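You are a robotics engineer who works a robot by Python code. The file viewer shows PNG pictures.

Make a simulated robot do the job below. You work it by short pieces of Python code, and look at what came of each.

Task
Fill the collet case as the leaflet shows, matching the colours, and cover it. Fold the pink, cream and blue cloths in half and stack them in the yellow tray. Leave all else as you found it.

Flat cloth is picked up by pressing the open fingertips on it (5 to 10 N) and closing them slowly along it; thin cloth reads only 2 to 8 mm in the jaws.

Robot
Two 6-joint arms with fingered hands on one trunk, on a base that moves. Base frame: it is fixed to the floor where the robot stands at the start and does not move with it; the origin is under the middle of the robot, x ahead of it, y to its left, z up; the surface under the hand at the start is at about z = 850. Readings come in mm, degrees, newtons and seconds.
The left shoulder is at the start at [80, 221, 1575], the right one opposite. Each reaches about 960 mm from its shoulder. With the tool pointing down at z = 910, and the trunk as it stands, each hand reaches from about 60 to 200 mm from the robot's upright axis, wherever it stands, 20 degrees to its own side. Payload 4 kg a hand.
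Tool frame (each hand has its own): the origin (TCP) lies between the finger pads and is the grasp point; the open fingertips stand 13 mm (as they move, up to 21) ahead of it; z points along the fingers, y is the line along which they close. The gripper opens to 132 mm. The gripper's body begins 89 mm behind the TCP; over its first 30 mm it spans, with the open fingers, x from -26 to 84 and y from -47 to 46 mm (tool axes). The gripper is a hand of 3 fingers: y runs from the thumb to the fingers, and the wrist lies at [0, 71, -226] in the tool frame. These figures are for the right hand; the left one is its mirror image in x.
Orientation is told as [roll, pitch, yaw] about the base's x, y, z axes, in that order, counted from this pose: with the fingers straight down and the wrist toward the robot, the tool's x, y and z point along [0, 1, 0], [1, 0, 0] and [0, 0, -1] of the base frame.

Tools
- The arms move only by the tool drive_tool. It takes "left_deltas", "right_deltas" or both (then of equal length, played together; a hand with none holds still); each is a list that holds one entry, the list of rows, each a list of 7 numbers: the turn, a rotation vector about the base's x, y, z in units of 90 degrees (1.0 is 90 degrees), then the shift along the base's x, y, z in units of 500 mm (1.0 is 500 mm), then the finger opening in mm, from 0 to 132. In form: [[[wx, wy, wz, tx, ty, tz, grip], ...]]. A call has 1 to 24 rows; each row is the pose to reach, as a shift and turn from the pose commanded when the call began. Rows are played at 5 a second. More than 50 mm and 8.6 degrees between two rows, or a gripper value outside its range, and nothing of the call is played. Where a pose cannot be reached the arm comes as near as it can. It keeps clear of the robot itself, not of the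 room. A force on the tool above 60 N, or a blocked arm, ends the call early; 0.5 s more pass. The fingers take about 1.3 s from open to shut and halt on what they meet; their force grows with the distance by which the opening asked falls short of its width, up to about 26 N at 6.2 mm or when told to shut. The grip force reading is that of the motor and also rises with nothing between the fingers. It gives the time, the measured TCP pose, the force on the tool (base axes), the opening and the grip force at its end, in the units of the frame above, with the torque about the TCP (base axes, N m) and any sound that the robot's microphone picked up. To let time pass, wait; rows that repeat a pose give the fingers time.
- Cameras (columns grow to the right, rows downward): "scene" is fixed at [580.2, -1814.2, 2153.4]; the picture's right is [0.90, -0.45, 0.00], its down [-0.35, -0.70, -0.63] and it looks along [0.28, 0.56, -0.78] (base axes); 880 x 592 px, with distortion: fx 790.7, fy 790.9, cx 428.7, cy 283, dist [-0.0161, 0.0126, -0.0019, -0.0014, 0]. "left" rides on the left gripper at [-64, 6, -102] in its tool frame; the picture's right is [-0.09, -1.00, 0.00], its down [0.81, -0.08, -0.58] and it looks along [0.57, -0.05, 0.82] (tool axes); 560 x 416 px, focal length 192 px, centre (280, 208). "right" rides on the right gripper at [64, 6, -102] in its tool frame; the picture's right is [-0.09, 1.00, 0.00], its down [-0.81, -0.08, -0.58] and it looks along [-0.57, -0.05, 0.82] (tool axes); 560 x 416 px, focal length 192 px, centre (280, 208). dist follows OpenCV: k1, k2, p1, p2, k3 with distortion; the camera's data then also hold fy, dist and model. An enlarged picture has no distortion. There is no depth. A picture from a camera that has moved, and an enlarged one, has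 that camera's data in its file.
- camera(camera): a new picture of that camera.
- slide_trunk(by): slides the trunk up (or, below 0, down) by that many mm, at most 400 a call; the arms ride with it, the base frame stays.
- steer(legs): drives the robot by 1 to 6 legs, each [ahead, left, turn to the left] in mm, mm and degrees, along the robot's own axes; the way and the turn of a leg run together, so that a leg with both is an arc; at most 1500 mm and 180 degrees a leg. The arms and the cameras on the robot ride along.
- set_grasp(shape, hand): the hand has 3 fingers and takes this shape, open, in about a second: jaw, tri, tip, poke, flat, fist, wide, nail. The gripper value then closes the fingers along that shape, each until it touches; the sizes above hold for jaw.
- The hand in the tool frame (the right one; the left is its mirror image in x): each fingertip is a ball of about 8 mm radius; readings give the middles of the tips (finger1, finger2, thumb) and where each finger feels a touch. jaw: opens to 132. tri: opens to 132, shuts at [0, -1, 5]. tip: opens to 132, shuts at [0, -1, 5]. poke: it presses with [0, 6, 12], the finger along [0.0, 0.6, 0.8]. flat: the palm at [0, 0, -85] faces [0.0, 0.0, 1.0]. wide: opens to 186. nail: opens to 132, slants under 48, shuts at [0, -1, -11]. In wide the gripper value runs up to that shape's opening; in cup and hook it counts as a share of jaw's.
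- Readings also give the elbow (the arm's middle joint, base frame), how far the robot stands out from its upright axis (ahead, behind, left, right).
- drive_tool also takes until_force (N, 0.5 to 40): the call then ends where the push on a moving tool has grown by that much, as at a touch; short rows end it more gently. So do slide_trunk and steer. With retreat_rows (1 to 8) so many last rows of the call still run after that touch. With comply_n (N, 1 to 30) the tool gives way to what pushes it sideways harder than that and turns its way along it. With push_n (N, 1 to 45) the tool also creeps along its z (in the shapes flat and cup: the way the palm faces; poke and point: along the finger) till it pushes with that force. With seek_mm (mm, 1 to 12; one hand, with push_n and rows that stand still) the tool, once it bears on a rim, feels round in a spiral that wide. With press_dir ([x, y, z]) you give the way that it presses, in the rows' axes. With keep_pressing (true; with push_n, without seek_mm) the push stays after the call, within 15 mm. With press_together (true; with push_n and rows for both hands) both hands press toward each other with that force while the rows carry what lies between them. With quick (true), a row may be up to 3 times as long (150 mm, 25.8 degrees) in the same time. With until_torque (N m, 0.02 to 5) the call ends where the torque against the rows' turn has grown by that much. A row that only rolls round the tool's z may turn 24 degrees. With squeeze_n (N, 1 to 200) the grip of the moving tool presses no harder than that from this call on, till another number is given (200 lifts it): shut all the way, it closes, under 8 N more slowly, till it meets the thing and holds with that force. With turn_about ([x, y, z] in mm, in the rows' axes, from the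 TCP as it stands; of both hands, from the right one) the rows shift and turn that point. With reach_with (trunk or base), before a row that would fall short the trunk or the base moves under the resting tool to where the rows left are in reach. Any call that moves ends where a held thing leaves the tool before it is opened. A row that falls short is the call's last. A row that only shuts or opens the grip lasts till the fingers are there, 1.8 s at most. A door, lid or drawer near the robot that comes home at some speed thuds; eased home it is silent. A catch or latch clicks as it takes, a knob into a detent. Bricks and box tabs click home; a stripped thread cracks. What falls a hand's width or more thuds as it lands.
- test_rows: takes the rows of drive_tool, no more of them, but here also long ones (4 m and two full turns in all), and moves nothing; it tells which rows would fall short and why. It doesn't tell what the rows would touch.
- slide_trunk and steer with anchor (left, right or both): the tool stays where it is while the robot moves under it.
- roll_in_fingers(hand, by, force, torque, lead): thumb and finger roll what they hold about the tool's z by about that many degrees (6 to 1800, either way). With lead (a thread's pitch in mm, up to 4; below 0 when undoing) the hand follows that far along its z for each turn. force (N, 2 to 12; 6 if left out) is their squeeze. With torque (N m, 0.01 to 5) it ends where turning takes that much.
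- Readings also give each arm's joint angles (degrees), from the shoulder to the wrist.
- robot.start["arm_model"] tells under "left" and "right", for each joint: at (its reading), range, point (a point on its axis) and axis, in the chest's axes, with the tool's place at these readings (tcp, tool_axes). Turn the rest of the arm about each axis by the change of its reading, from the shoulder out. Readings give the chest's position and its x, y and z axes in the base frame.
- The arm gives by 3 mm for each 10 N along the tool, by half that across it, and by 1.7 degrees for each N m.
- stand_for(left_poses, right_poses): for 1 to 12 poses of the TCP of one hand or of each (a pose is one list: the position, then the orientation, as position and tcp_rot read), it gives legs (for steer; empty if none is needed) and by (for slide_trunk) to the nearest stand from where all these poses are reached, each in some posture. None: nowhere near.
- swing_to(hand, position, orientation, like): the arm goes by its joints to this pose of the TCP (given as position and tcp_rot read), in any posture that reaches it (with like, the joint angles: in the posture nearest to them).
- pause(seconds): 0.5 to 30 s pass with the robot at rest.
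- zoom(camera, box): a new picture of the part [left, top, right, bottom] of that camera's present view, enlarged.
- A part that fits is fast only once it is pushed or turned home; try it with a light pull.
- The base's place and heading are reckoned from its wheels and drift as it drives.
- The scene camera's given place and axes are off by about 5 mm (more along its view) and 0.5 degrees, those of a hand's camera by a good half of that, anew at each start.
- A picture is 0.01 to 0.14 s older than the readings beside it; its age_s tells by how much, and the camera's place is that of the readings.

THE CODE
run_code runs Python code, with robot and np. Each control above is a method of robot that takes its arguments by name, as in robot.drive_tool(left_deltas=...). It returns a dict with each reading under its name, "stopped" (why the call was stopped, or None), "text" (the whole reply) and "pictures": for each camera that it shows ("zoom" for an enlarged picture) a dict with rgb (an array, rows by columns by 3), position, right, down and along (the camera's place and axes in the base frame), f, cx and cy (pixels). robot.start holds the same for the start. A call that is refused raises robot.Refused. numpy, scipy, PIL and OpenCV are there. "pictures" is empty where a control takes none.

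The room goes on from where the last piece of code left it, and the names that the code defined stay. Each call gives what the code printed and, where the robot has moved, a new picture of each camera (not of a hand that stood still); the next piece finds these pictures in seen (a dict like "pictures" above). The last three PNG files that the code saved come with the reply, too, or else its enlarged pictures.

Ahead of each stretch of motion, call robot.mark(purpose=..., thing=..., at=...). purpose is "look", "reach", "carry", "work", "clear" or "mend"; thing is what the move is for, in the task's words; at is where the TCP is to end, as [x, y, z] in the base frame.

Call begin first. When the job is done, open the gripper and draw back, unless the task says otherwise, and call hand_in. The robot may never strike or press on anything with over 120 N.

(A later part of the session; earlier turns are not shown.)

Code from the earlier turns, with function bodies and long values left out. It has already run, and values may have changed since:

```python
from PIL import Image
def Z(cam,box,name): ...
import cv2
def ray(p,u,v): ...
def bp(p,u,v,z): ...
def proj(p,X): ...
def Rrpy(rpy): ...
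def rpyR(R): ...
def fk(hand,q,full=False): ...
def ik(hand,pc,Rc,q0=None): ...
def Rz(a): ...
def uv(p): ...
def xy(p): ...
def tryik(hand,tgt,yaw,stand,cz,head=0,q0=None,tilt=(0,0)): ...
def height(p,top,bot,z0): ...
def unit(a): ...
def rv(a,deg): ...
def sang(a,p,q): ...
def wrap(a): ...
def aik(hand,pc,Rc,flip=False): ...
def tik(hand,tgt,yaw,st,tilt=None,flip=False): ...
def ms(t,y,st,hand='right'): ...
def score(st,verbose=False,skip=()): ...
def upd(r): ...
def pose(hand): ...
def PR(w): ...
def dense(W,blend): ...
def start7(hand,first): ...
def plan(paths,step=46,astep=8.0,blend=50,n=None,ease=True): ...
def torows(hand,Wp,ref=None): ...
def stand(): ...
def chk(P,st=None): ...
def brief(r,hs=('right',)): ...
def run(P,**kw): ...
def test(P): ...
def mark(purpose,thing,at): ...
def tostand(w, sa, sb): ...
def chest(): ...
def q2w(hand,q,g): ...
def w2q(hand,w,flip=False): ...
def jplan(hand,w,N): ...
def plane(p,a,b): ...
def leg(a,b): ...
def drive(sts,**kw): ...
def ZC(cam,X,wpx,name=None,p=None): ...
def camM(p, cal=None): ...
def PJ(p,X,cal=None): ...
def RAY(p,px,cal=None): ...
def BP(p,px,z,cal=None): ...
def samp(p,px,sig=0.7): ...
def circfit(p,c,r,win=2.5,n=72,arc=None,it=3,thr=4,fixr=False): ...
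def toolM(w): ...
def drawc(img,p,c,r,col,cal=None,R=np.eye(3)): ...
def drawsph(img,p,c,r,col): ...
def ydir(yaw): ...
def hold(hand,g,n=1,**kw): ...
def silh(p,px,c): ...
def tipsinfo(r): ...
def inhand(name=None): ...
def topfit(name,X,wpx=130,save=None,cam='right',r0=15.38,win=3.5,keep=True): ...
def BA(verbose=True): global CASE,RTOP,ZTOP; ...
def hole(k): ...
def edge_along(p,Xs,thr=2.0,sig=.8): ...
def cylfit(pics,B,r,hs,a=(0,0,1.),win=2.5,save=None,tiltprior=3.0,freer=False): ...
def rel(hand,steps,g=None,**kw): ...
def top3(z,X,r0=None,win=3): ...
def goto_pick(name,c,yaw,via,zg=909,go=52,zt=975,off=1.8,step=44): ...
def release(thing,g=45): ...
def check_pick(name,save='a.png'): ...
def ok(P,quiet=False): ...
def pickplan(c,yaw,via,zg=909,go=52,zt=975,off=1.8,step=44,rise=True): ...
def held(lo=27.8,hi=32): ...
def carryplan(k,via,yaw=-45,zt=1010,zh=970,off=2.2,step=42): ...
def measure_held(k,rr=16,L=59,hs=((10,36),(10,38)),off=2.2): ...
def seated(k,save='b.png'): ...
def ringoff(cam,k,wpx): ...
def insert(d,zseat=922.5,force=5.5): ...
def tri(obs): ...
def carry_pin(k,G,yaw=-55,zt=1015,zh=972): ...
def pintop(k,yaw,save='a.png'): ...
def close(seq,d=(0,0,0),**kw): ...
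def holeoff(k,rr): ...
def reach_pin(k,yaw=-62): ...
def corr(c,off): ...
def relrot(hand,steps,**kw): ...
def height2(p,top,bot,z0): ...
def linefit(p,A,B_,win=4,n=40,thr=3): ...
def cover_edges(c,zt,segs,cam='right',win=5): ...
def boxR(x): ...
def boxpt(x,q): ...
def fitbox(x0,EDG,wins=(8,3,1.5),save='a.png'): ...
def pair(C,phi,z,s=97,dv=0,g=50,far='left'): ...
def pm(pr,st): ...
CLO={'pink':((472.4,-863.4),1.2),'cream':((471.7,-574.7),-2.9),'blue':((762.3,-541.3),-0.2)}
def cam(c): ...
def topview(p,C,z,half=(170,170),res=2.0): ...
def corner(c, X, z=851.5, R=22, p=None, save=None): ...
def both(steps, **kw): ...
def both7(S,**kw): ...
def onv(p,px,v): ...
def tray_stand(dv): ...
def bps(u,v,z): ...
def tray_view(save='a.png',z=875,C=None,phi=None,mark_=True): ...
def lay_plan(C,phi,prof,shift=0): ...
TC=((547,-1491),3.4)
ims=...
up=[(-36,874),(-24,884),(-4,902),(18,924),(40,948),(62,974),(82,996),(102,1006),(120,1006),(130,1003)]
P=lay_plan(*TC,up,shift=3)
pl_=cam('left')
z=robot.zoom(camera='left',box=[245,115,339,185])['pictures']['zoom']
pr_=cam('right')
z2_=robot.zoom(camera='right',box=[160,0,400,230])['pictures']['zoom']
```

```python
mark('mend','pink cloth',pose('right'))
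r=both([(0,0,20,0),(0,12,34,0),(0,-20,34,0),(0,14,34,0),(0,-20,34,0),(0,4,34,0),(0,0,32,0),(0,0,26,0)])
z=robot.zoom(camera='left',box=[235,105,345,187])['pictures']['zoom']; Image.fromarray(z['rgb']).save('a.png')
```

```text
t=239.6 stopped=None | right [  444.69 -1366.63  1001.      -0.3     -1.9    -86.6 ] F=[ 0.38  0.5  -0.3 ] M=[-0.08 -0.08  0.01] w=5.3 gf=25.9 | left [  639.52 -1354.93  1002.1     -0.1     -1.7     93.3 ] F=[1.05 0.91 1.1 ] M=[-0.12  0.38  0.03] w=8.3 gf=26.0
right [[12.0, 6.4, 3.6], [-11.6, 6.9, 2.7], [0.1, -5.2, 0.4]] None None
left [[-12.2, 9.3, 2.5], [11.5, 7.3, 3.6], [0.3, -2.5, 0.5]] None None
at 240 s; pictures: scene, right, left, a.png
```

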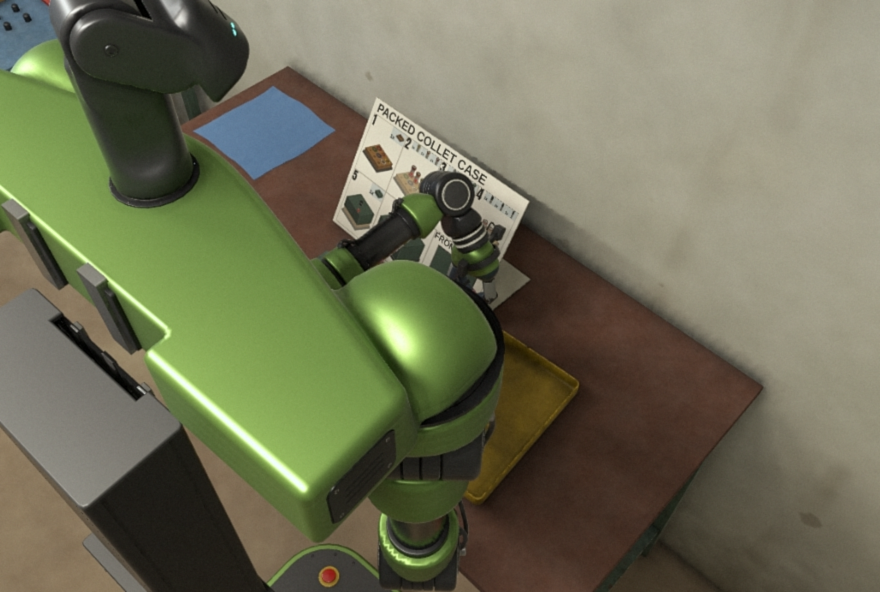

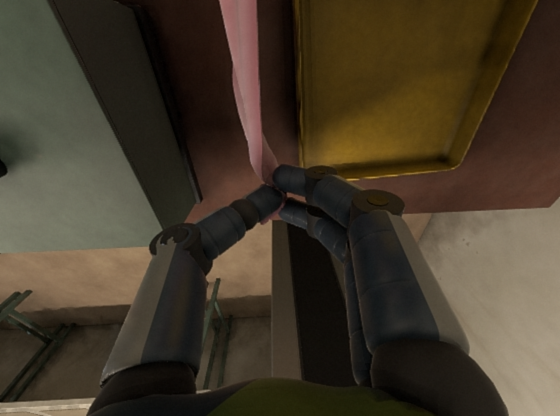

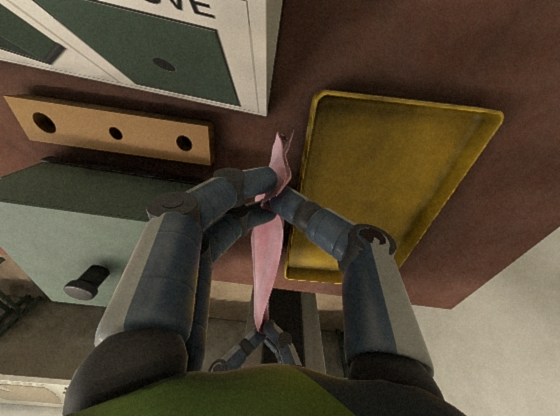

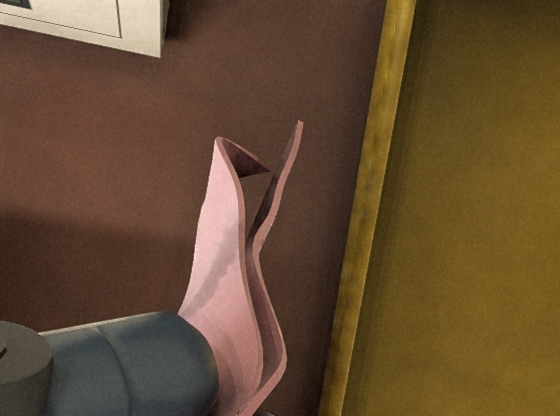

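```python
r=upd(robot.camera(camera='left')); print(r.get('clock'))
z=robot.zoom(camera='left',box=[245,115,339,185])['pictures']['zoom']; z['cam']='left'
Image.fromarray(z['rgb']).resize((1120,832),Image.BICUBIC).save('a.png')
s=ZC('scene',(650,-1360,920),146,'b.png')
```

```text
None
at 241 s; pictures: a.png, b.png
```

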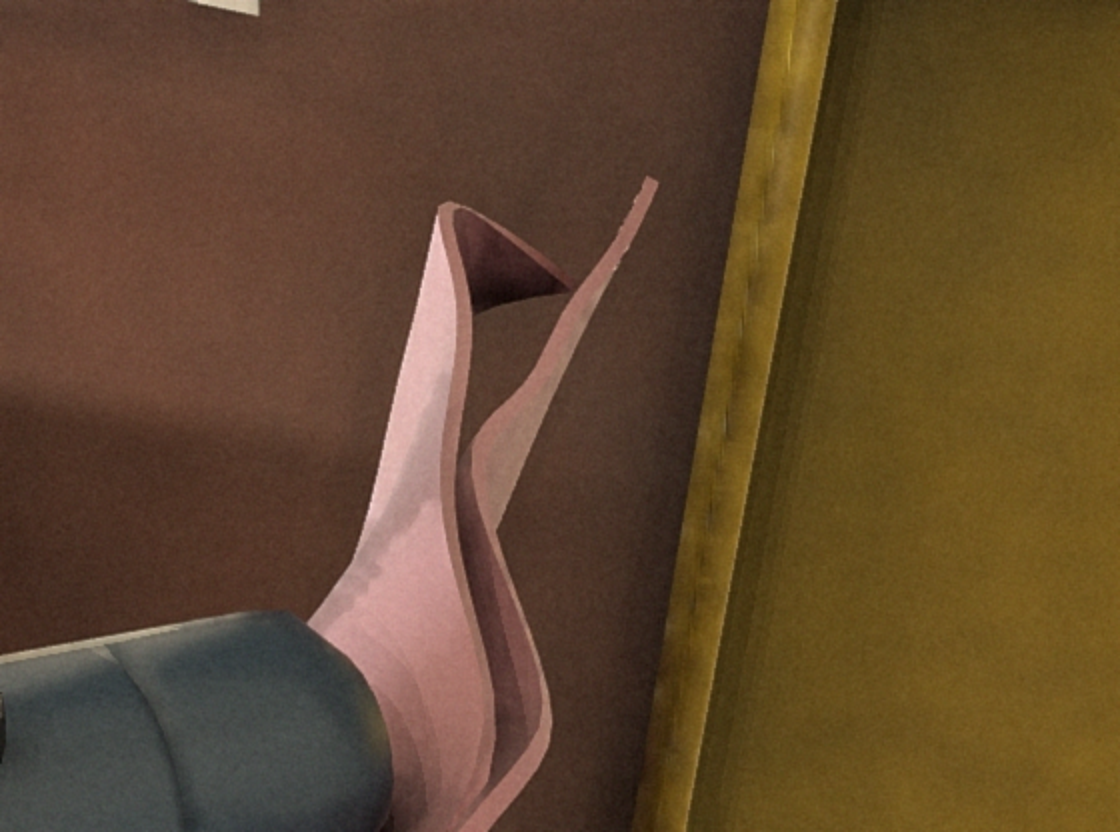

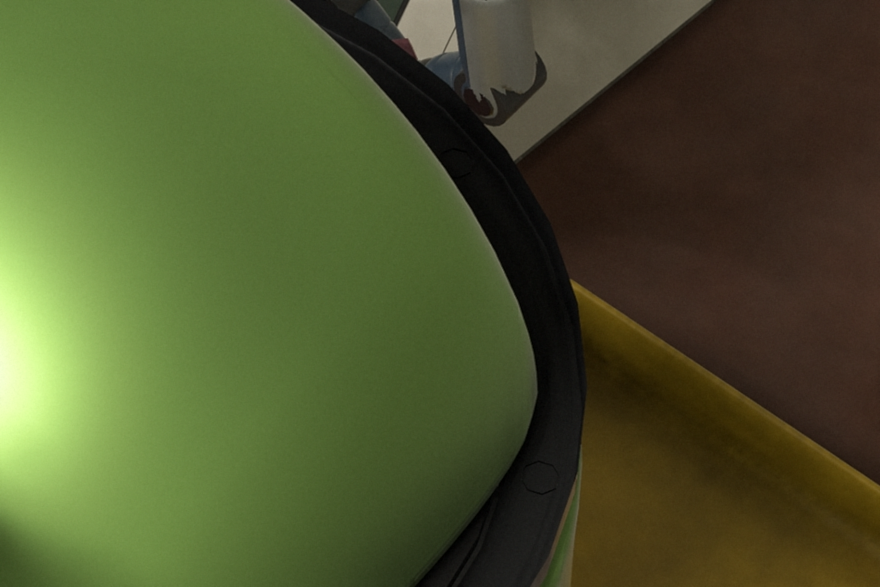

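```python
wipe=[(128,980),(126,971),(114,968),(100,966),(86,962),(72,957),(59,949),(46,940),(33,929),(21,917),(10,905),(-1,895),(-12,887),(-23,880),(-33,875),(-41,872),(-45,871)]
over=[(118,1004),(85,1006),(40,1006),(-5,1006),(-50,1006),(-90,1004),(-115,998),(-124,988)]
prof=over+[(-min(n,124),z) for n,z in wipe[1:]]
P=lay_plan(*TC,prof,shift=5); chk(P); print(ok(P),len(prof))
for h in P: print(h,[ (np.round(tik(h,w[:3],w[5],stand())[0][1]),np.round(tik(h,w[:3],w[5],stand())[2])) for w in P[h][6:13]])
```

```text
left 24 rows; min joint margin 23.5, min reach margin 33.6 end q [-20.99  24.43   0.    50.79  39.48 -65.96  96.74]
right 24 rows; min joint margin 10.1, min reach margin 174.4 end q [-25.3   -9.52   0.    93.65  36.52 -69.98 107.49]
True 24
left [(np.float64(34.0), np.float64(54.0)), (np.float64(35.0), np.float64(44.0)), (np.float64(36.0), np.float64(36.0)), (np.float64(35.0), np.float64(39.0)), (np.float64(33.0), np.float64(45.0)), (np.float64(31.0), np.float64(49.0)), (np.float64(30.0), np.float64(53.0))]
right [(np.float64(-15.0), np.float64(291.0)), (np.float64(-15.0), np.float64(283.0)), (np.float64(-15.0), np.float64(270.0)), (np.float64(-15.0), np.float64(268.0)), (np.float64(-15.0), np.float64(268.0)), (np.float64(-16.0), np.float64(265.0)), (np.float64(-16.0), np.float64(261.0))]
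at 241 s; pictures: scene
```

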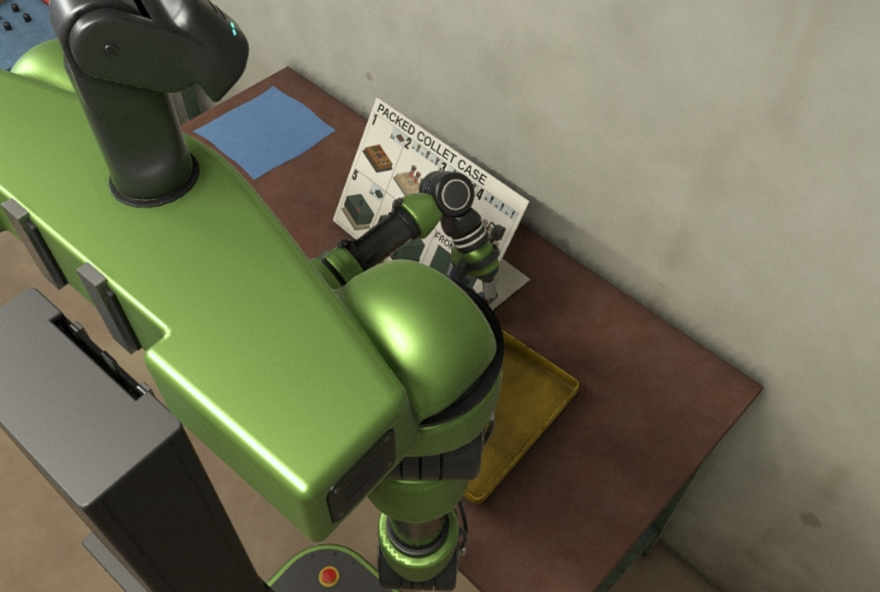

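```python
over=[(122,1004),(100,1006),(66,1006),(26,1006),(-14,1006),(-52,1006),(-84,1005),(-106,1002),(-119,995),(-124,984),(-124,974)]
w1=[(-119,969),(-109,967),(-98,966),(-86,962),(-72,957),(-59,949),(-46,940),(-33,929)]
P=lay_plan(*TC,over+w1,shift=5)
mark('carry','pink cloth',lay_plan(*TC,[(45,871)],shift=5)['right'][-1]); r=run(P)
z=robot.zoom(camera='left',box=[250,90,430,224])['pictures']['zoom']; Image.fromarray(z['rgb']).save('a.png')
```

```text
t=245.3 stopped=None | left [  651.48 -1518.     927.9     -0.1     -1.6     92.8 ] F=[0.8  0.47 1.  ] M=[-0.07  0.33  0.04] w=8.3 gf=25.4 | right [  456.72 -1529.84   928.5     -0.3     -1.9    -86.7 ] F=[ 1.24  0.21 -0.1 ] M=[-0.05  0.04  0.01] w=5.3 gf=25.4
at 245 s; pictures: scene, right, left, a.png
```

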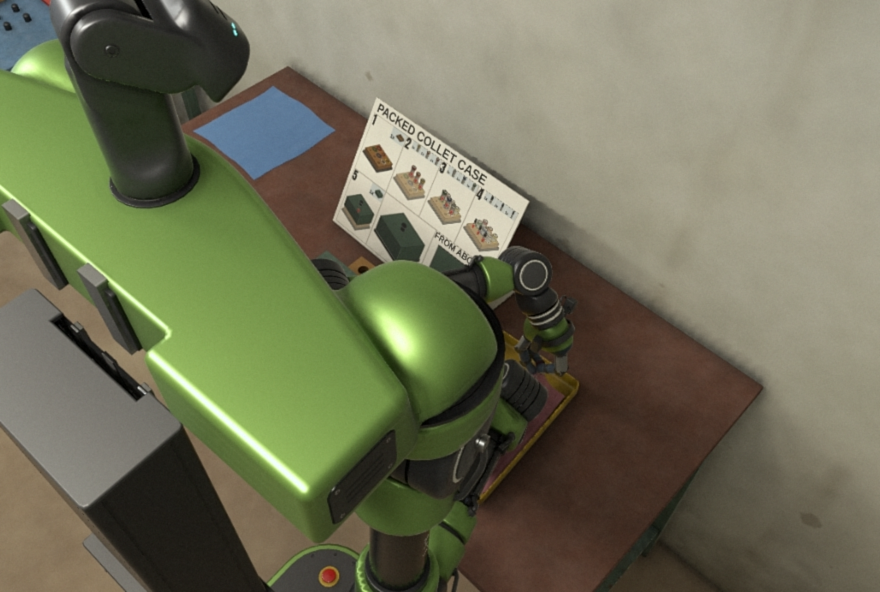

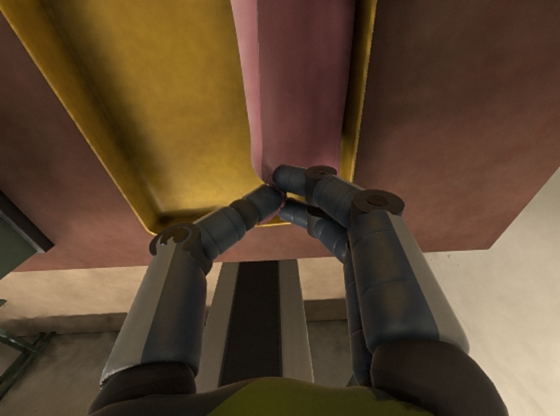

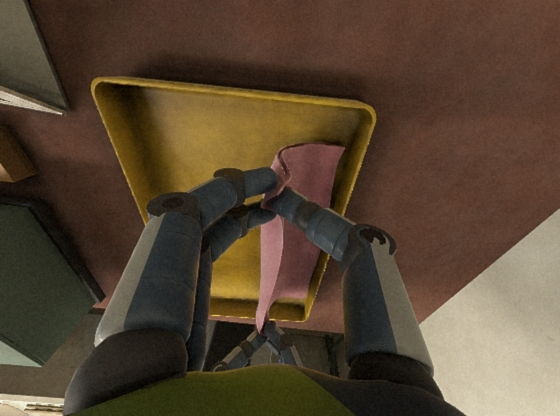

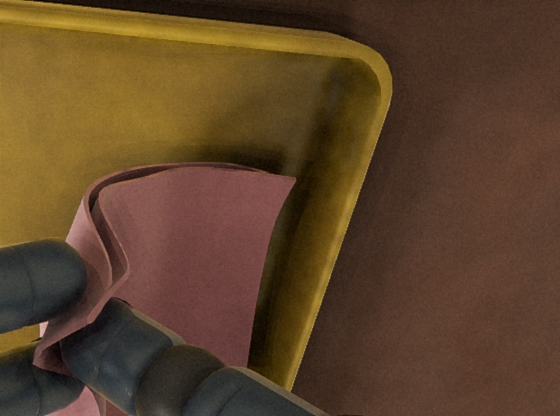

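```python
w2=[(-24,920),(-13,909),(-2,899),(9,890),(20,883),(30,877),(39,873),(46,871),(49,870)]
P=lay_plan(*TC,w2,shift=5); r=run(P)
pl_=cam('left'); pr_=cam('right')
z=ZC('left',(665,-1540,856),170,'a.png',p=pl_)
ims=[topview(q,TC[0],856,half=(180,130))[0] for q in (ZC('left',(600,-1490,855),420,p=pl_),ZC('right',(470,-1490,855),420,p=pr_))]
Image.fromarray(np.hstack(ims)).save('c.png')
```

```text
t=247.7 stopped=None | left [  646.3  -1437.53   871.2     -0.1     -1.5     92.8 ] F=[ 0.94 -0.96  3.3 ] M=[-0.15  0.37  0.05] w=7.8 gf=26.0 | right [  451.17 -1447.66   870.4     -0.3     -1.9    -87.2 ] F=[ 1.36 -0.36  0.1 ] M=[-0.04  0.01 -0.02] w=5.3 gf=25.7
at 248 s; pictures: scene, right, left, a.png, c.png
```

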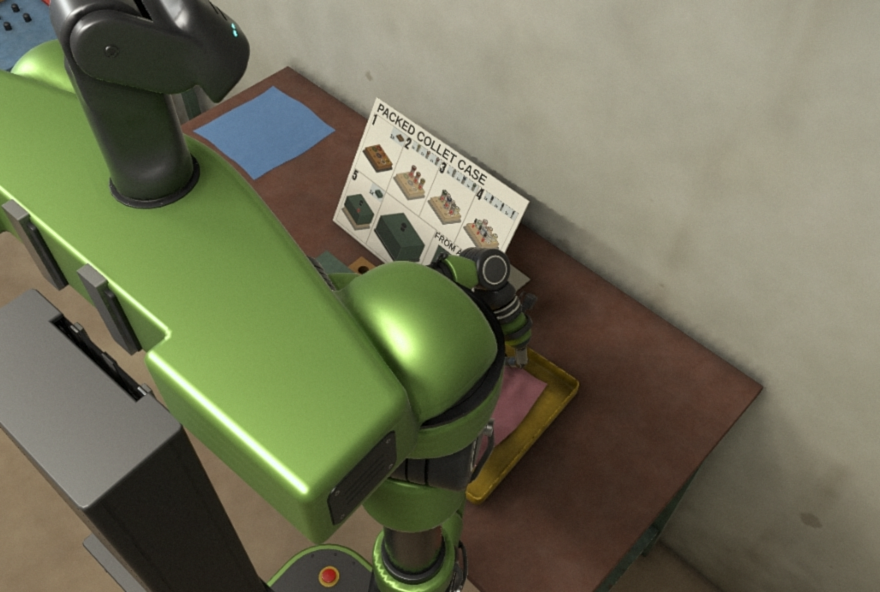

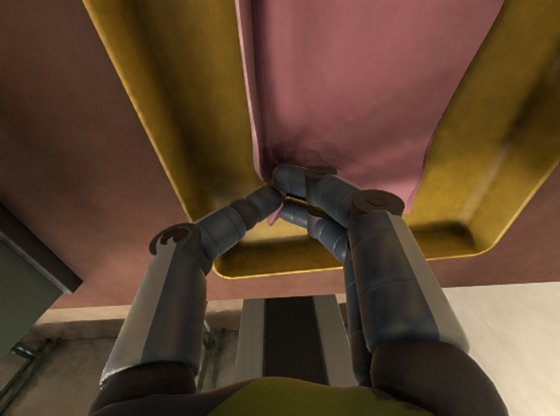

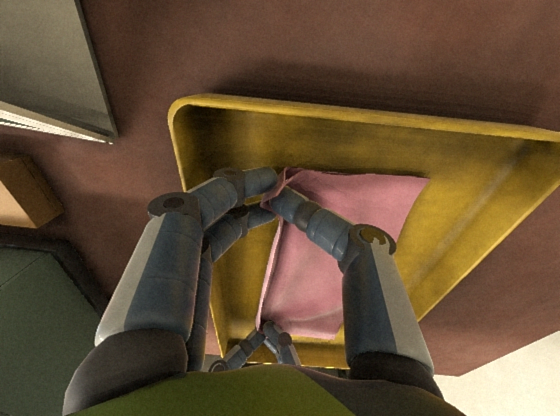

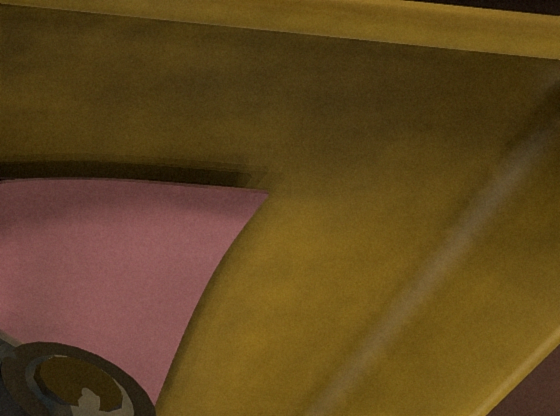

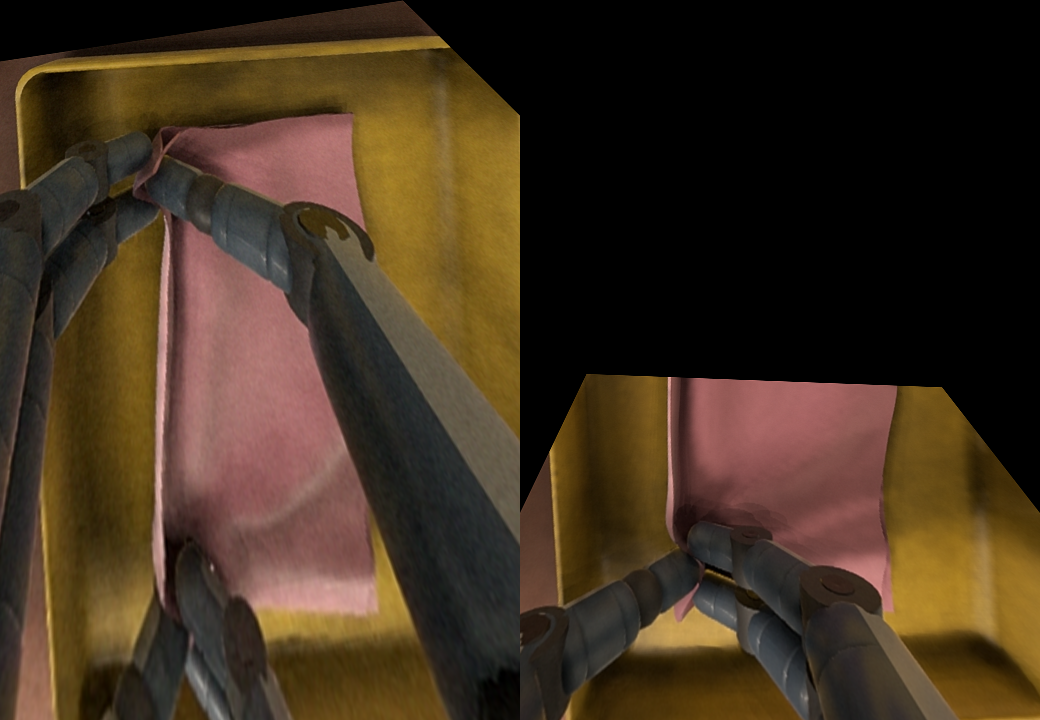

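```python
def nvec(phi,n,z,g): d=ydir(phi+90)*n; return (d[0],d[1],z,g)
mark('clear','pink cloth',pose('right')[:3]+[0,20,60])
r=both([nvec(3.4,n,z,g) for n,z,g in [(1,2,10),(3,3,20),(6,4,28),(7,6,28),(12,11,28),(20,18,28),(27,28,28),(30,44,28),(30,60,28)]])
pl_=cam('left'); pr_=cam('right')
a_=ZC('left',(600,-1470,856),300,'a.png',p=pl_); b_=ZC('right',(470,-1470,856),300,'b.png',p=pr_)
```

```text
t=250.1 stopped=None | right [  449.83 -1416.84   930.2     -0.3     -1.9    -87.2 ] F=[-0.44  0.57 -0.6 ] M=[-0.06 -0.08 -0.02] w=28.4 gf=0.1 | left [  644.65 -1406.08   930.2     -0.2     -1.6     92.8 ] F=[1.72 1.   0.3 ] M=[-0.17  0.37  0.02] w=27.4 gf=0.0
right [[12.5, 21.8, 4.8], [-11.3, 22.2, 5.7], [-0.3, -23.4, 3.5]] None None
left [[-12.9, 21.8, 6.4], [11.9, 22.4, 5.9], [-0.6, -24.7, 4.0]] None None
at 250 s; pictures: scene, right, left, a.png, b.png
```

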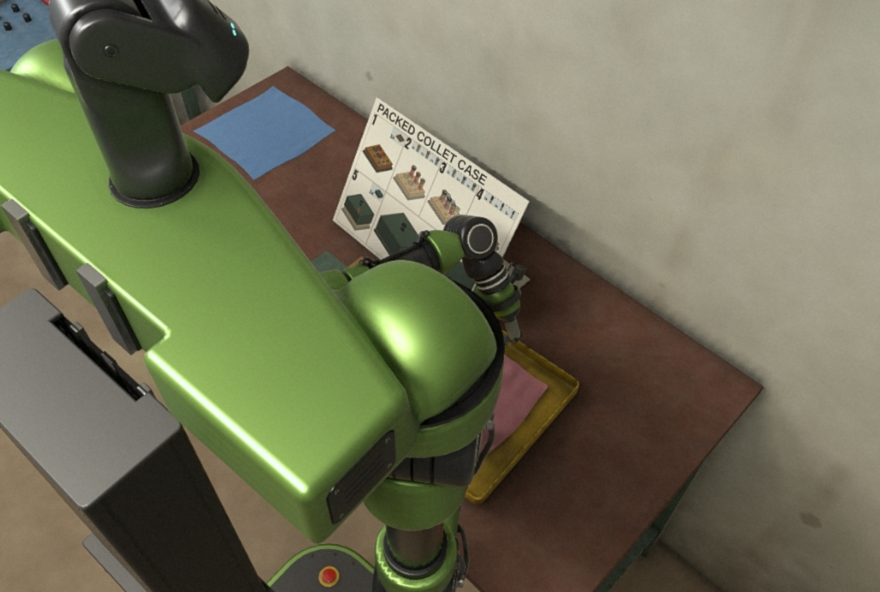

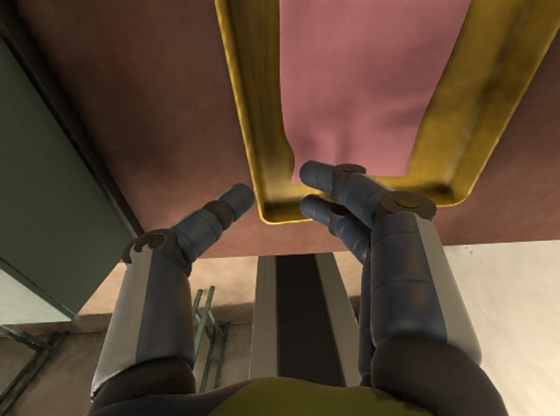

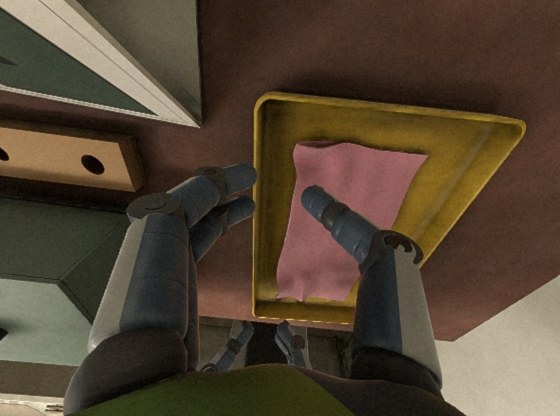

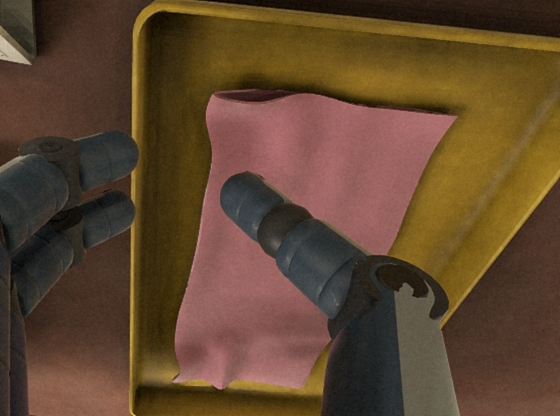

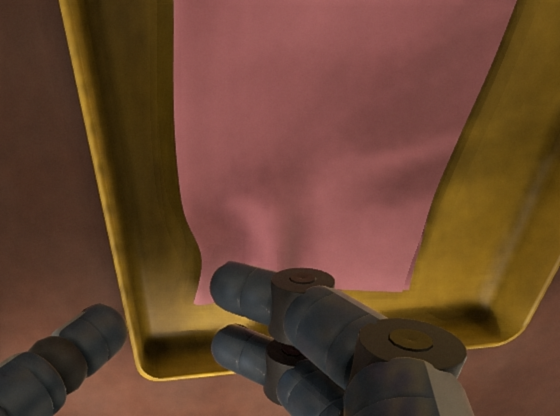

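```python
def tn(X,T=None):
    T=T or TC; return (np.atleast_2d(X)[:,:2]-np.array(T[0]))@Rz(T[1])[:2,:2]
print('pink in tray (t,n)',tn(BP(a_,[(215,91),(458,116),(304,387),(174,382)],858)),tn(BP(b_,[(195,304),(410,290)],858)))
st=stand(); SC=(12,-574.7+458*np.sin(np.radians(2.9)),-2.9,st[3])
pr=pair(*CLO['cream'],1030,g=52,s=98)
tg={h:tostand(pr[h],SC,st) for h in pr}
for h in tg: tg[h][4]=-1.2
print(tg)
P=plan({h:[np.r_[pose(h)[:2],985,pose(h)[3:],40],tg[h]] for h in tg},step=40,blend=30); chk(P)
if ok(P):
    mark('reach','cream cloth',pr['right']); r=run(P)
    r=drive([(20,-900,0),SC])
```

```text
pink in tray (t,n) [[ 120.31   63.5 ]
 [ 119.98  -56.74]
 [-125.32  -50.74]
 [-133.29   63.38]] [[-122.33   67.41]
 [-127.96  -48.59]]
{'left': array([  645.59, -1415.13,  1030.  ,     0.  ,    -1.2 ,    93.9 ,    52.  ]), 'right': array([  450.04, -1428.46,  1030.  ,     0.  ,    -1.2 ,   -86.1 ,    52.  ])}
left 4 rows; min joint margin 24.4, min reach margin 97.9 end q [-18.12  19.65   0.    84.88  36.54 -90.56 113.19]
right 4 rows; min joint margin 25.1, min reach margin 225.8 end q [-28.6   -7.7    0.   118.5   33.52 -89.88 124.95]
t=251.5 stopped=None | left [  645.63 -1415.2   1030.3      0.1     -1.2     93.8 ] F=[1.84 1.06 0.6 ] M=[-0.17  0.37  0.02] w=50.8 gf=0.0 | right [  450.18 -1429.34  1030.2      0.1     -1.4    -86.1 ] F=[-0.18  0.7  -0.2 ] M=[-0.12 -0.05  0.  ] w=51.7 gf=0.0
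legs [[-49.75 555.34  -3.9 ]
 [-16.82 348.19  -2.9 ]] stand [  15.53 -538.18   -3.4  1546.4 ]
t=257.2 stopped=None | right [ 373.79 -559.26 1030.3     0.1    -1.5   -93.5 ] F=[ 0.23  0.66 -0.5 ] M=[-0.1   0.02  0.01] w=51.7 gf=0.0 | left [ 569.4  -570.14 1030.4     0.1    -1.2    86.5 ] F=[1.9  0.61 0.7 ] M=[-0.06  0.38  0.02] w=51.0 gf=0.1
at 257 s; pictures: scene, right, left
```

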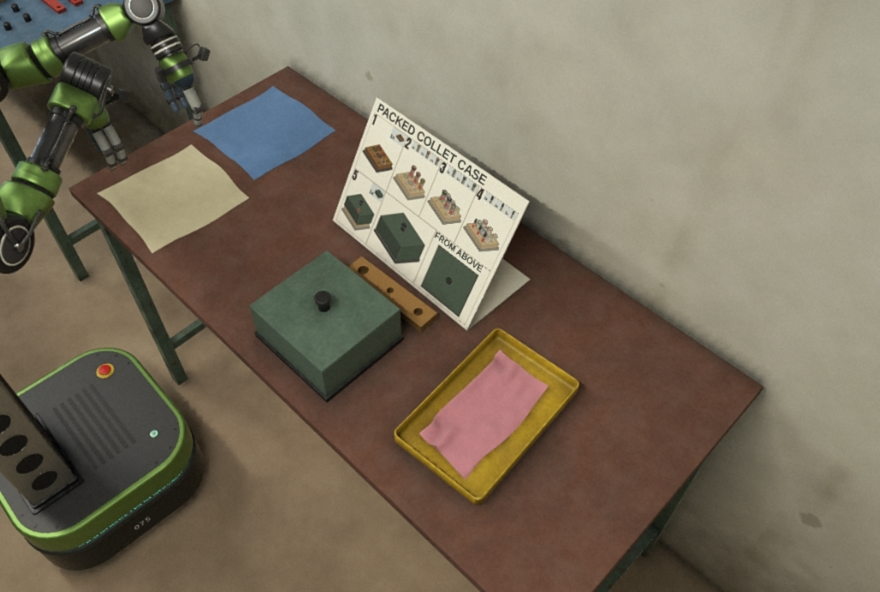

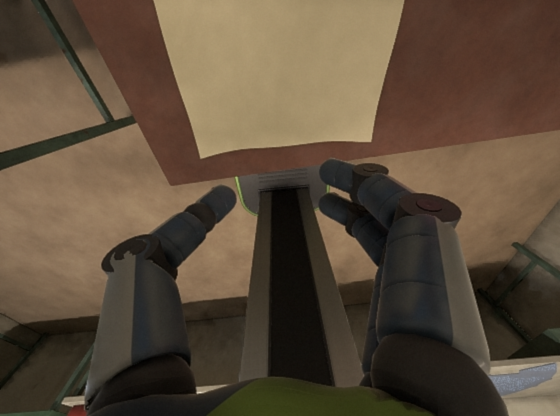

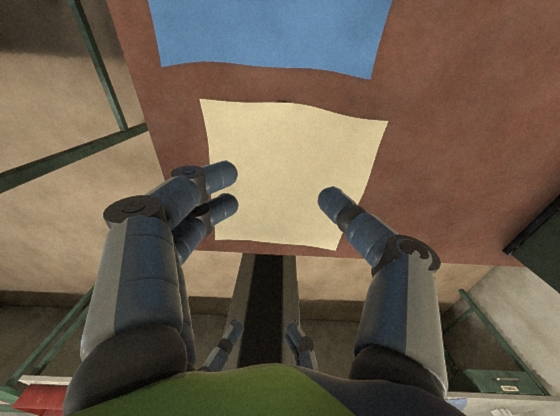

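```python
pl_=cam('left'); pr_=cam('right')
print('right cam',BP(pr_,[(200,159),(372,141)],851.5)); print('left cam',BP(pl_,[(199,98),(388,121),(336,250),(215,240)],851.5)); print('blue near',BP(pl_,[(161,67),(371,80)],851.5))
C0=(472,-568)
zl_=ZC('left',(*C0,851),300,p=pl_); zr_=ZC('right',(400,C0[1],851),280,p=pr_)
ims=[topview(q,C0,851.5)[0] for q in (zl_,zr_)]
for im in ims:
    for k in range(0,680,100): cv2.line(im,(k+40,0),(k+40,680),(255,255,255),1); cv2.line(im,(0,k+40),(680,k+40),(255,255,255),1)
Image.fromarray(np.hstack(ims)).save('a.png')
s=ZC('scene',(560,-1476,860),240,'b.png')
```

```text
right cam [[ 350.53 -441.32  851.5 ]
 [ 335.89 -693.92  851.5 ]]
left cam [[ 605.59 -462.85  851.5 ]
 [ 588.76 -713.95  851.5 ]
 [ 336.63 -695.69  851.5 ]
 [ 350.61 -443.96  851.5 ]]
blue near [[ 636.41 -423.59  851.5 ]
 [ 633.38 -677.08  851.5 ]]
at 257 s; pictures: a.png, b.png
```

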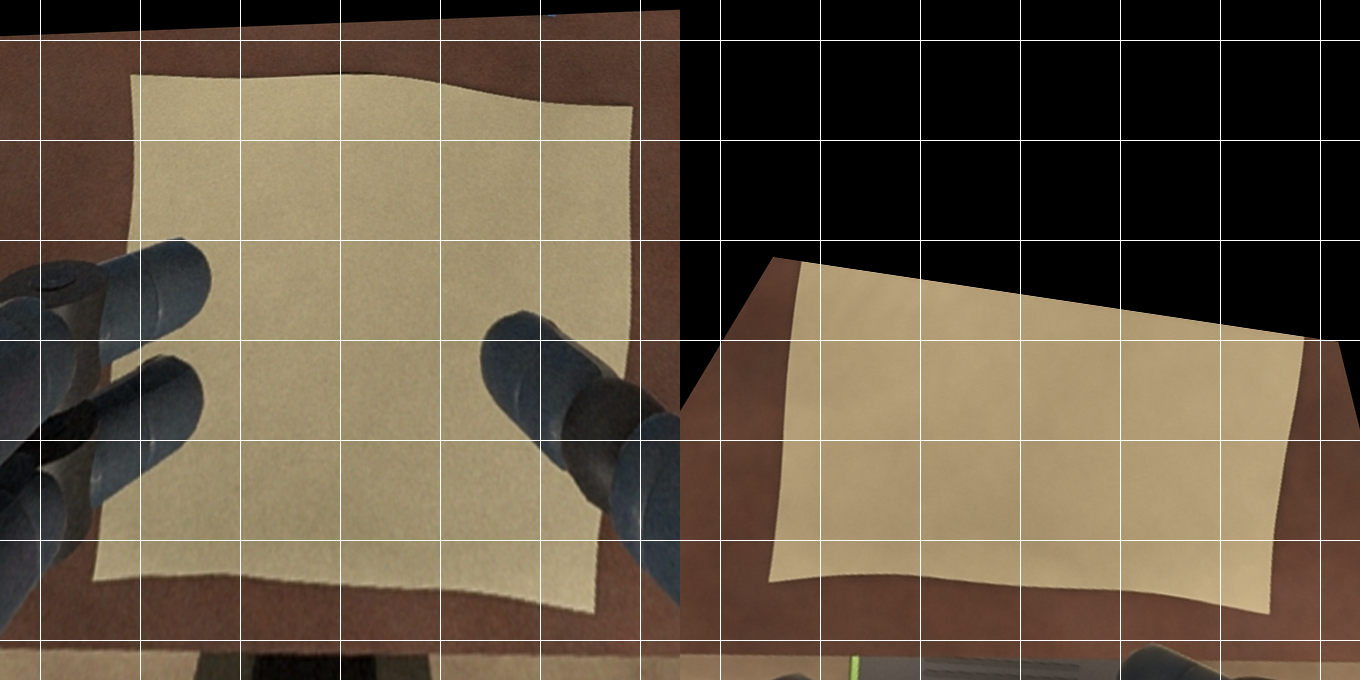

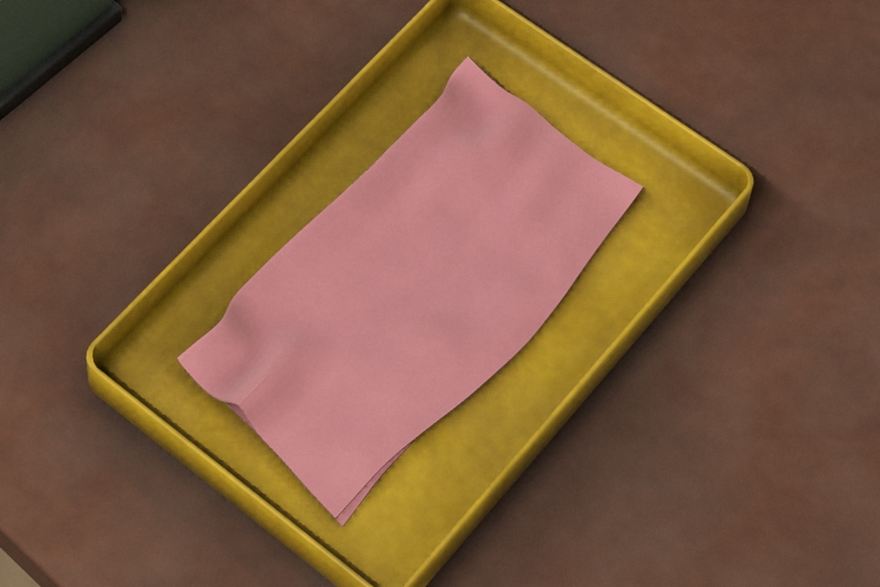

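```python
def down_press(near,far,phi,thing,pitch=-1.2,g=52,zh=869,push=7.5):
    pr={'right':np.array([*near,zh,0,pitch,phi-90,g]),'left':np.array([*far,zh,0,pitch,phi+90,g])}
    P=plan({h:[pr[h]+[0,0,14,0,0,0,0]] for h in pr},step=42)
    for h in P: P[h]=np.vstack([P[h],pr[h]+[0,0,5,0,0,0,0],pr[h]])
    chk(P)
    if not ok(P): return None
    mark('reach',thing,pr['right']); r=run(P)
    e={h:pr[h][:2]-pose(h)[:2] for h in pr}
    return both({h:[(e[h][0],e[h][1],0,g)]*5 for h in pr},push_n=push)
r=down_press((378,-571.5),(574,-587.8),-4.4,'cream cloth')
```

```text
right 7 rows; min joint margin 28.1, min reach margin 170.2 end q [-26.74  -8.93   0.    92.61  36.88 -68.05 108.41]
left 7 rows; min joint margin 26.9, min reach margin 39.1 end q [-19.77  24.6    0.    50.05  40.3  -66.52  94.89]
t=259.2 stopped=None | right [ 377.77 -572.27  868.8     0.     -1.1   -94.5 ] F=[-0.15  0.79  0.2 ] M=[-0.13 -0.03  0.02] w=51.7 gf=0.0 | left [ 573.67 -589.06  869.2    -0.1    -1.4    85.6 ] F=[2.19 0.52 1.4 ] M=[-0.03  0.42  0.02] w=51.0 gf=0.1
t=260.7 stopped=None | right [ 377.94 -571.48  864.9     0.1    -0.7   -94.4 ] F=[-2.02  0.27  8.9 ] M=[ 0.17 -0.02  0.06] w=51.7 gf=0.0 | left [ 574.54 -588.09  865.7    -0.1    -1.     85.6 ] F=[0.58 0.75 6.4 ] M=[-0.18  0.37  0.  ] w=51.4 gf=0.0
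right [[11.7, 33.6, 5.6], [-12.6, 33.3, 4.6], [0.1, -34.9, 3.8]] None [-1.39, -0.02, 5.91]
left [[-11.9, 34.1, 6.0], [12.0, 33.9, 6.3], [0.4, -34.6, 4.0]] None [1.34, 0.95, 3.83]
at 261 s; pictures: scene, right, left
```

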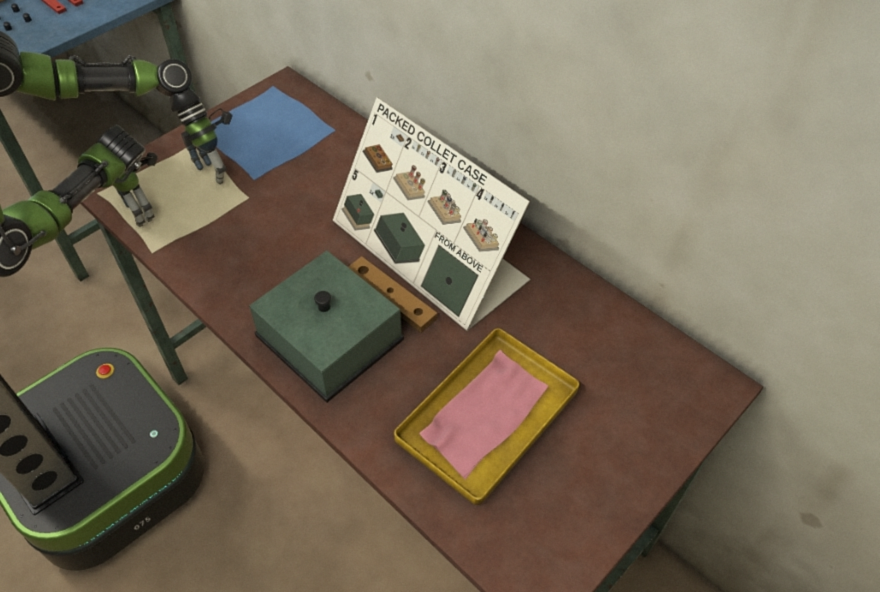

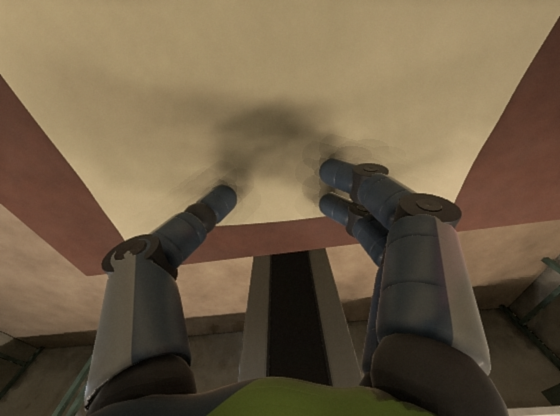

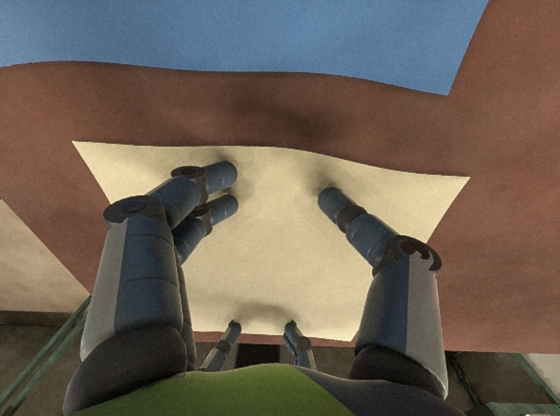

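```python
mark('work','cream cloth',pose('right'))
seq=[(.6,52),(1,52),(1,52),(1,46),(1,40),(1,34)]
r=both7({'right':[(0,0,0,.65*f,0,0,g) for f,g in seq],'left':[(0,0,0,-.65*f,0,0,g) for f,g in seq]},push_n=8)
s=ZC('scene',(472,-578,870),200,'a.png')
```

```text
t=262.5 stopped=stopped in row 5 (left hand): the held thing left the tool; the commanded pose is now the measured one | right [ 378.59 -572.34  864.1     0.2    -0.6   -94.3 ] F=[0.92 0.53 2.4 ] M=[-0.09 -0.07  0.  ] w=19.6 gf=12.5 | left [ 574.66 -588.98  864.9    -0.1    -0.6    85.5 ] F=[ 1.89 -0.33  6.1 ] M=[-0.03  0.41  0.  ] w=37.2 gf=0.0
right [[11.9, 12.4, 0.8], [-12.0, 11.8, 2.2], [0.7, -9.4, -0.2]] None [-1.21, -0.72, 6.41]
left [[-12.6, 26.4, 5.9], [12.4, 25.3, 4.9], [0.3, -27.7, 3.4]] None [1.02, 1.33, 5.11]
['stopped in row 5 (left hand): the held thing left the tool; the commanded pose is now the measured one']
at 263 s; pictures: scene, right, left, a.png
```

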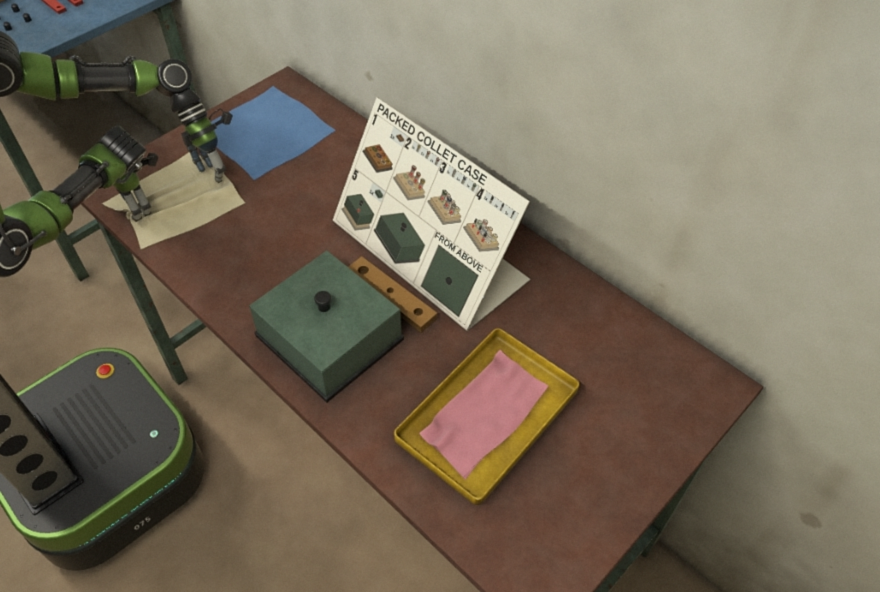

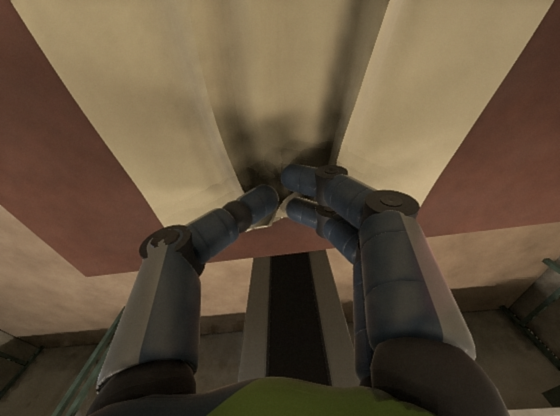

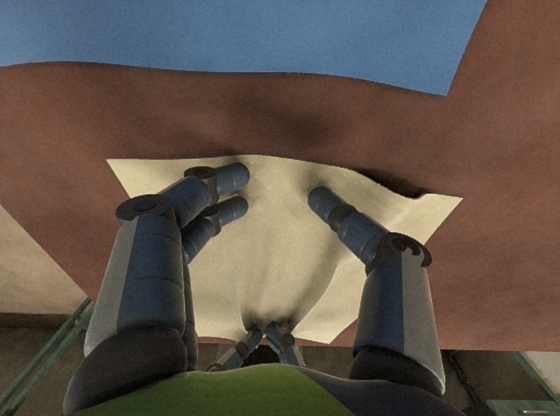

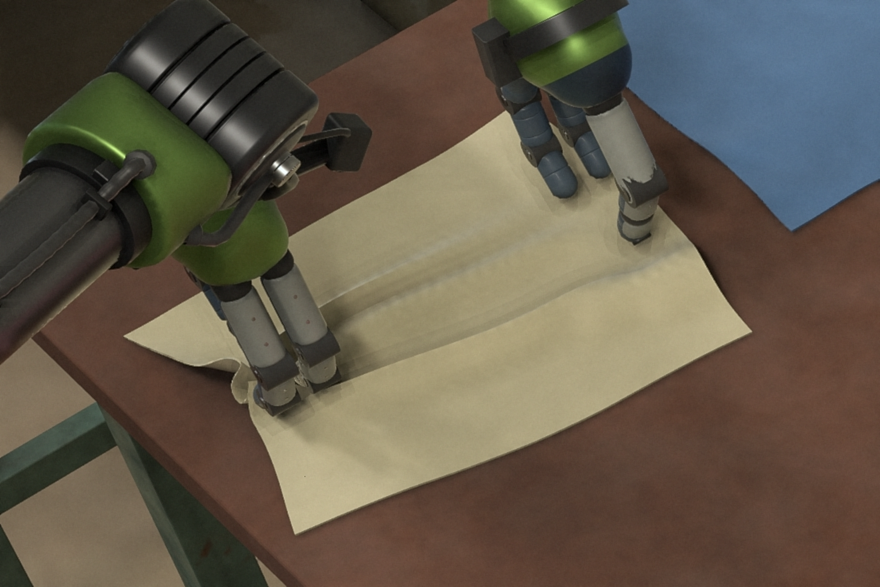

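```python
pl_=cam('left'); pr_=cam('right')
print('far corners',BP(pl_,[(106,159),(462,197)],851.5)); print('scene',BP(s,[(752,331),(296,533),(124,337)],851.5))
a_=ZC('left',pose('left')[:3],300,'a.png',p=pl_); b_=ZC('right',pose('right')[:3],200,'b.png',p=pr_); s2=ZC('scene',(378,-575,870),146,'c.png')
```

```text
far corners [[ 594.04 -479.53  851.5 ]
 [ 572.58 -719.92  851.5 ]]
scene [[ 575.44 -710.11  851.5 ]
 [ 329.34 -661.8   851.5 ]
 [ 340.93 -479.25  851.5 ]]
at 263 s; pictures: a.png, b.png, c.png
```

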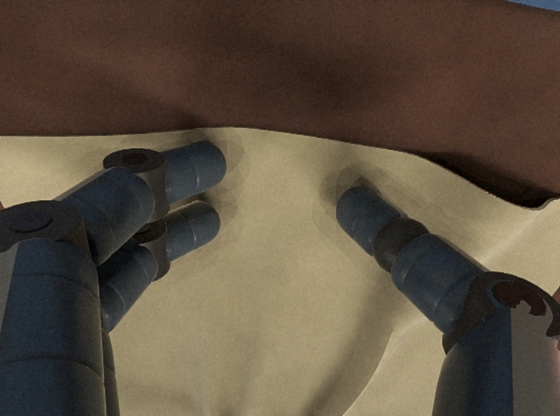

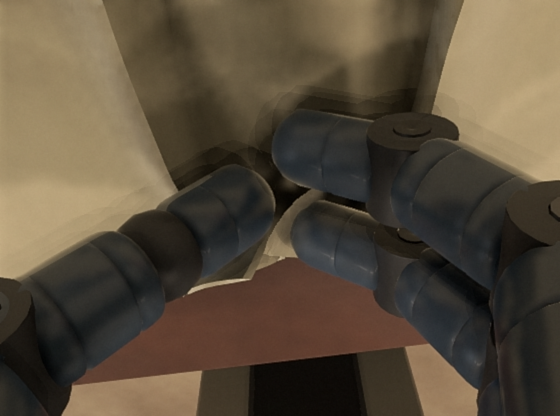

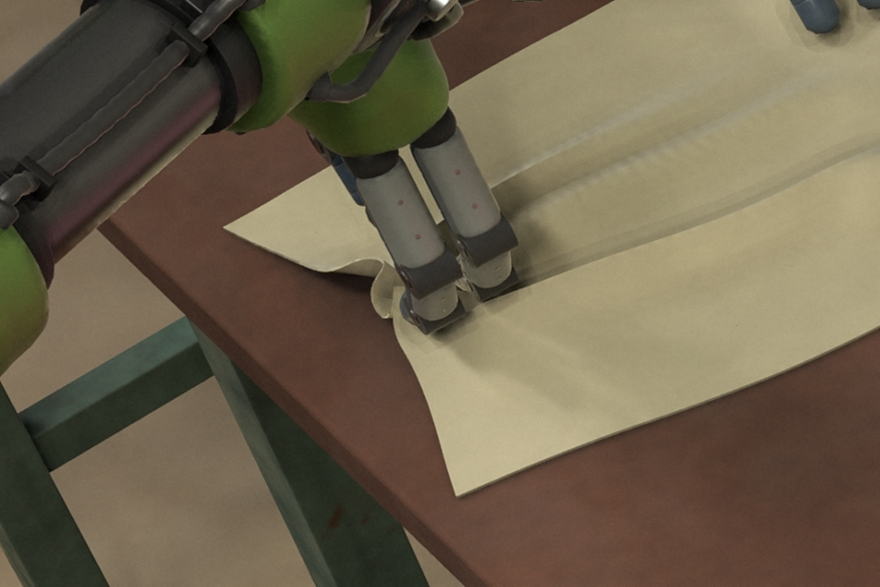

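```python
mark('mend','cream cloth',pose('right'))
r=both({'left':[(0,0,4,44),(0,0,9,52),(0,0,12,60)]})
r=both({'right':[(0,0,0,g) for g in (23,23,28,33,38,43,48,53,58,63,68,73,78)]},push_n=5)
s=ZC('scene',(472,-578,870),200,'a.png')
```

```text
t=264.1 stopped=None | right [ 378.97 -572.15  864.6     0.1    -0.6   -94.3 ] F=[ 0.19 -0.38  4.4 ] M=[-0.13 -0.02  0.02] w=12.0 gf=0.6 | left [ 574.38 -587.62  874.2     0.     -0.6    85.5 ] F=[ 2.63  0.89 -0.1 ] M=[-0.13  0.5   0.  ] w=60.9 gf=0.0
right [[11.1, 11.0, 5.0], [-11.7, 12.1, 4.0], [0.0, -12.2, 3.3]] None None
left [[-12.3, 39.1, 6.0], [12.0, 38.4, 5.0], [0.0, -39.0, 4.2]] None None
t=269.1 stopped=None | right [ 379.04 -571.65  864.3     0.1    -0.6   -94.3 ] F=[ 0.11 -1.52  4.  ] M=[-0.37  0.12  0.06] w=59.4 gf=15.0 | left [ 574.35 -587.39  874.1     0.     -0.6    85.5 ] F=[2.35 0.67 0.7 ] M=[-0.08  0.45  0.02] w=60.8 gf=0.0
right [[11.6, 35.2, 3.7], [-12.4, 43.1, 4.4], [0.2, -36.6, 2.6]] None [0.04, 0.26, 4.26]
left [[-12.3, 39.1, 6.0], [12.0, 38.4, 5.0], [0.0, -39.0, 4.2]] None [1.82, 1.53, 0.54]
at 269 s; pictures: scene, right, left, a.png
```

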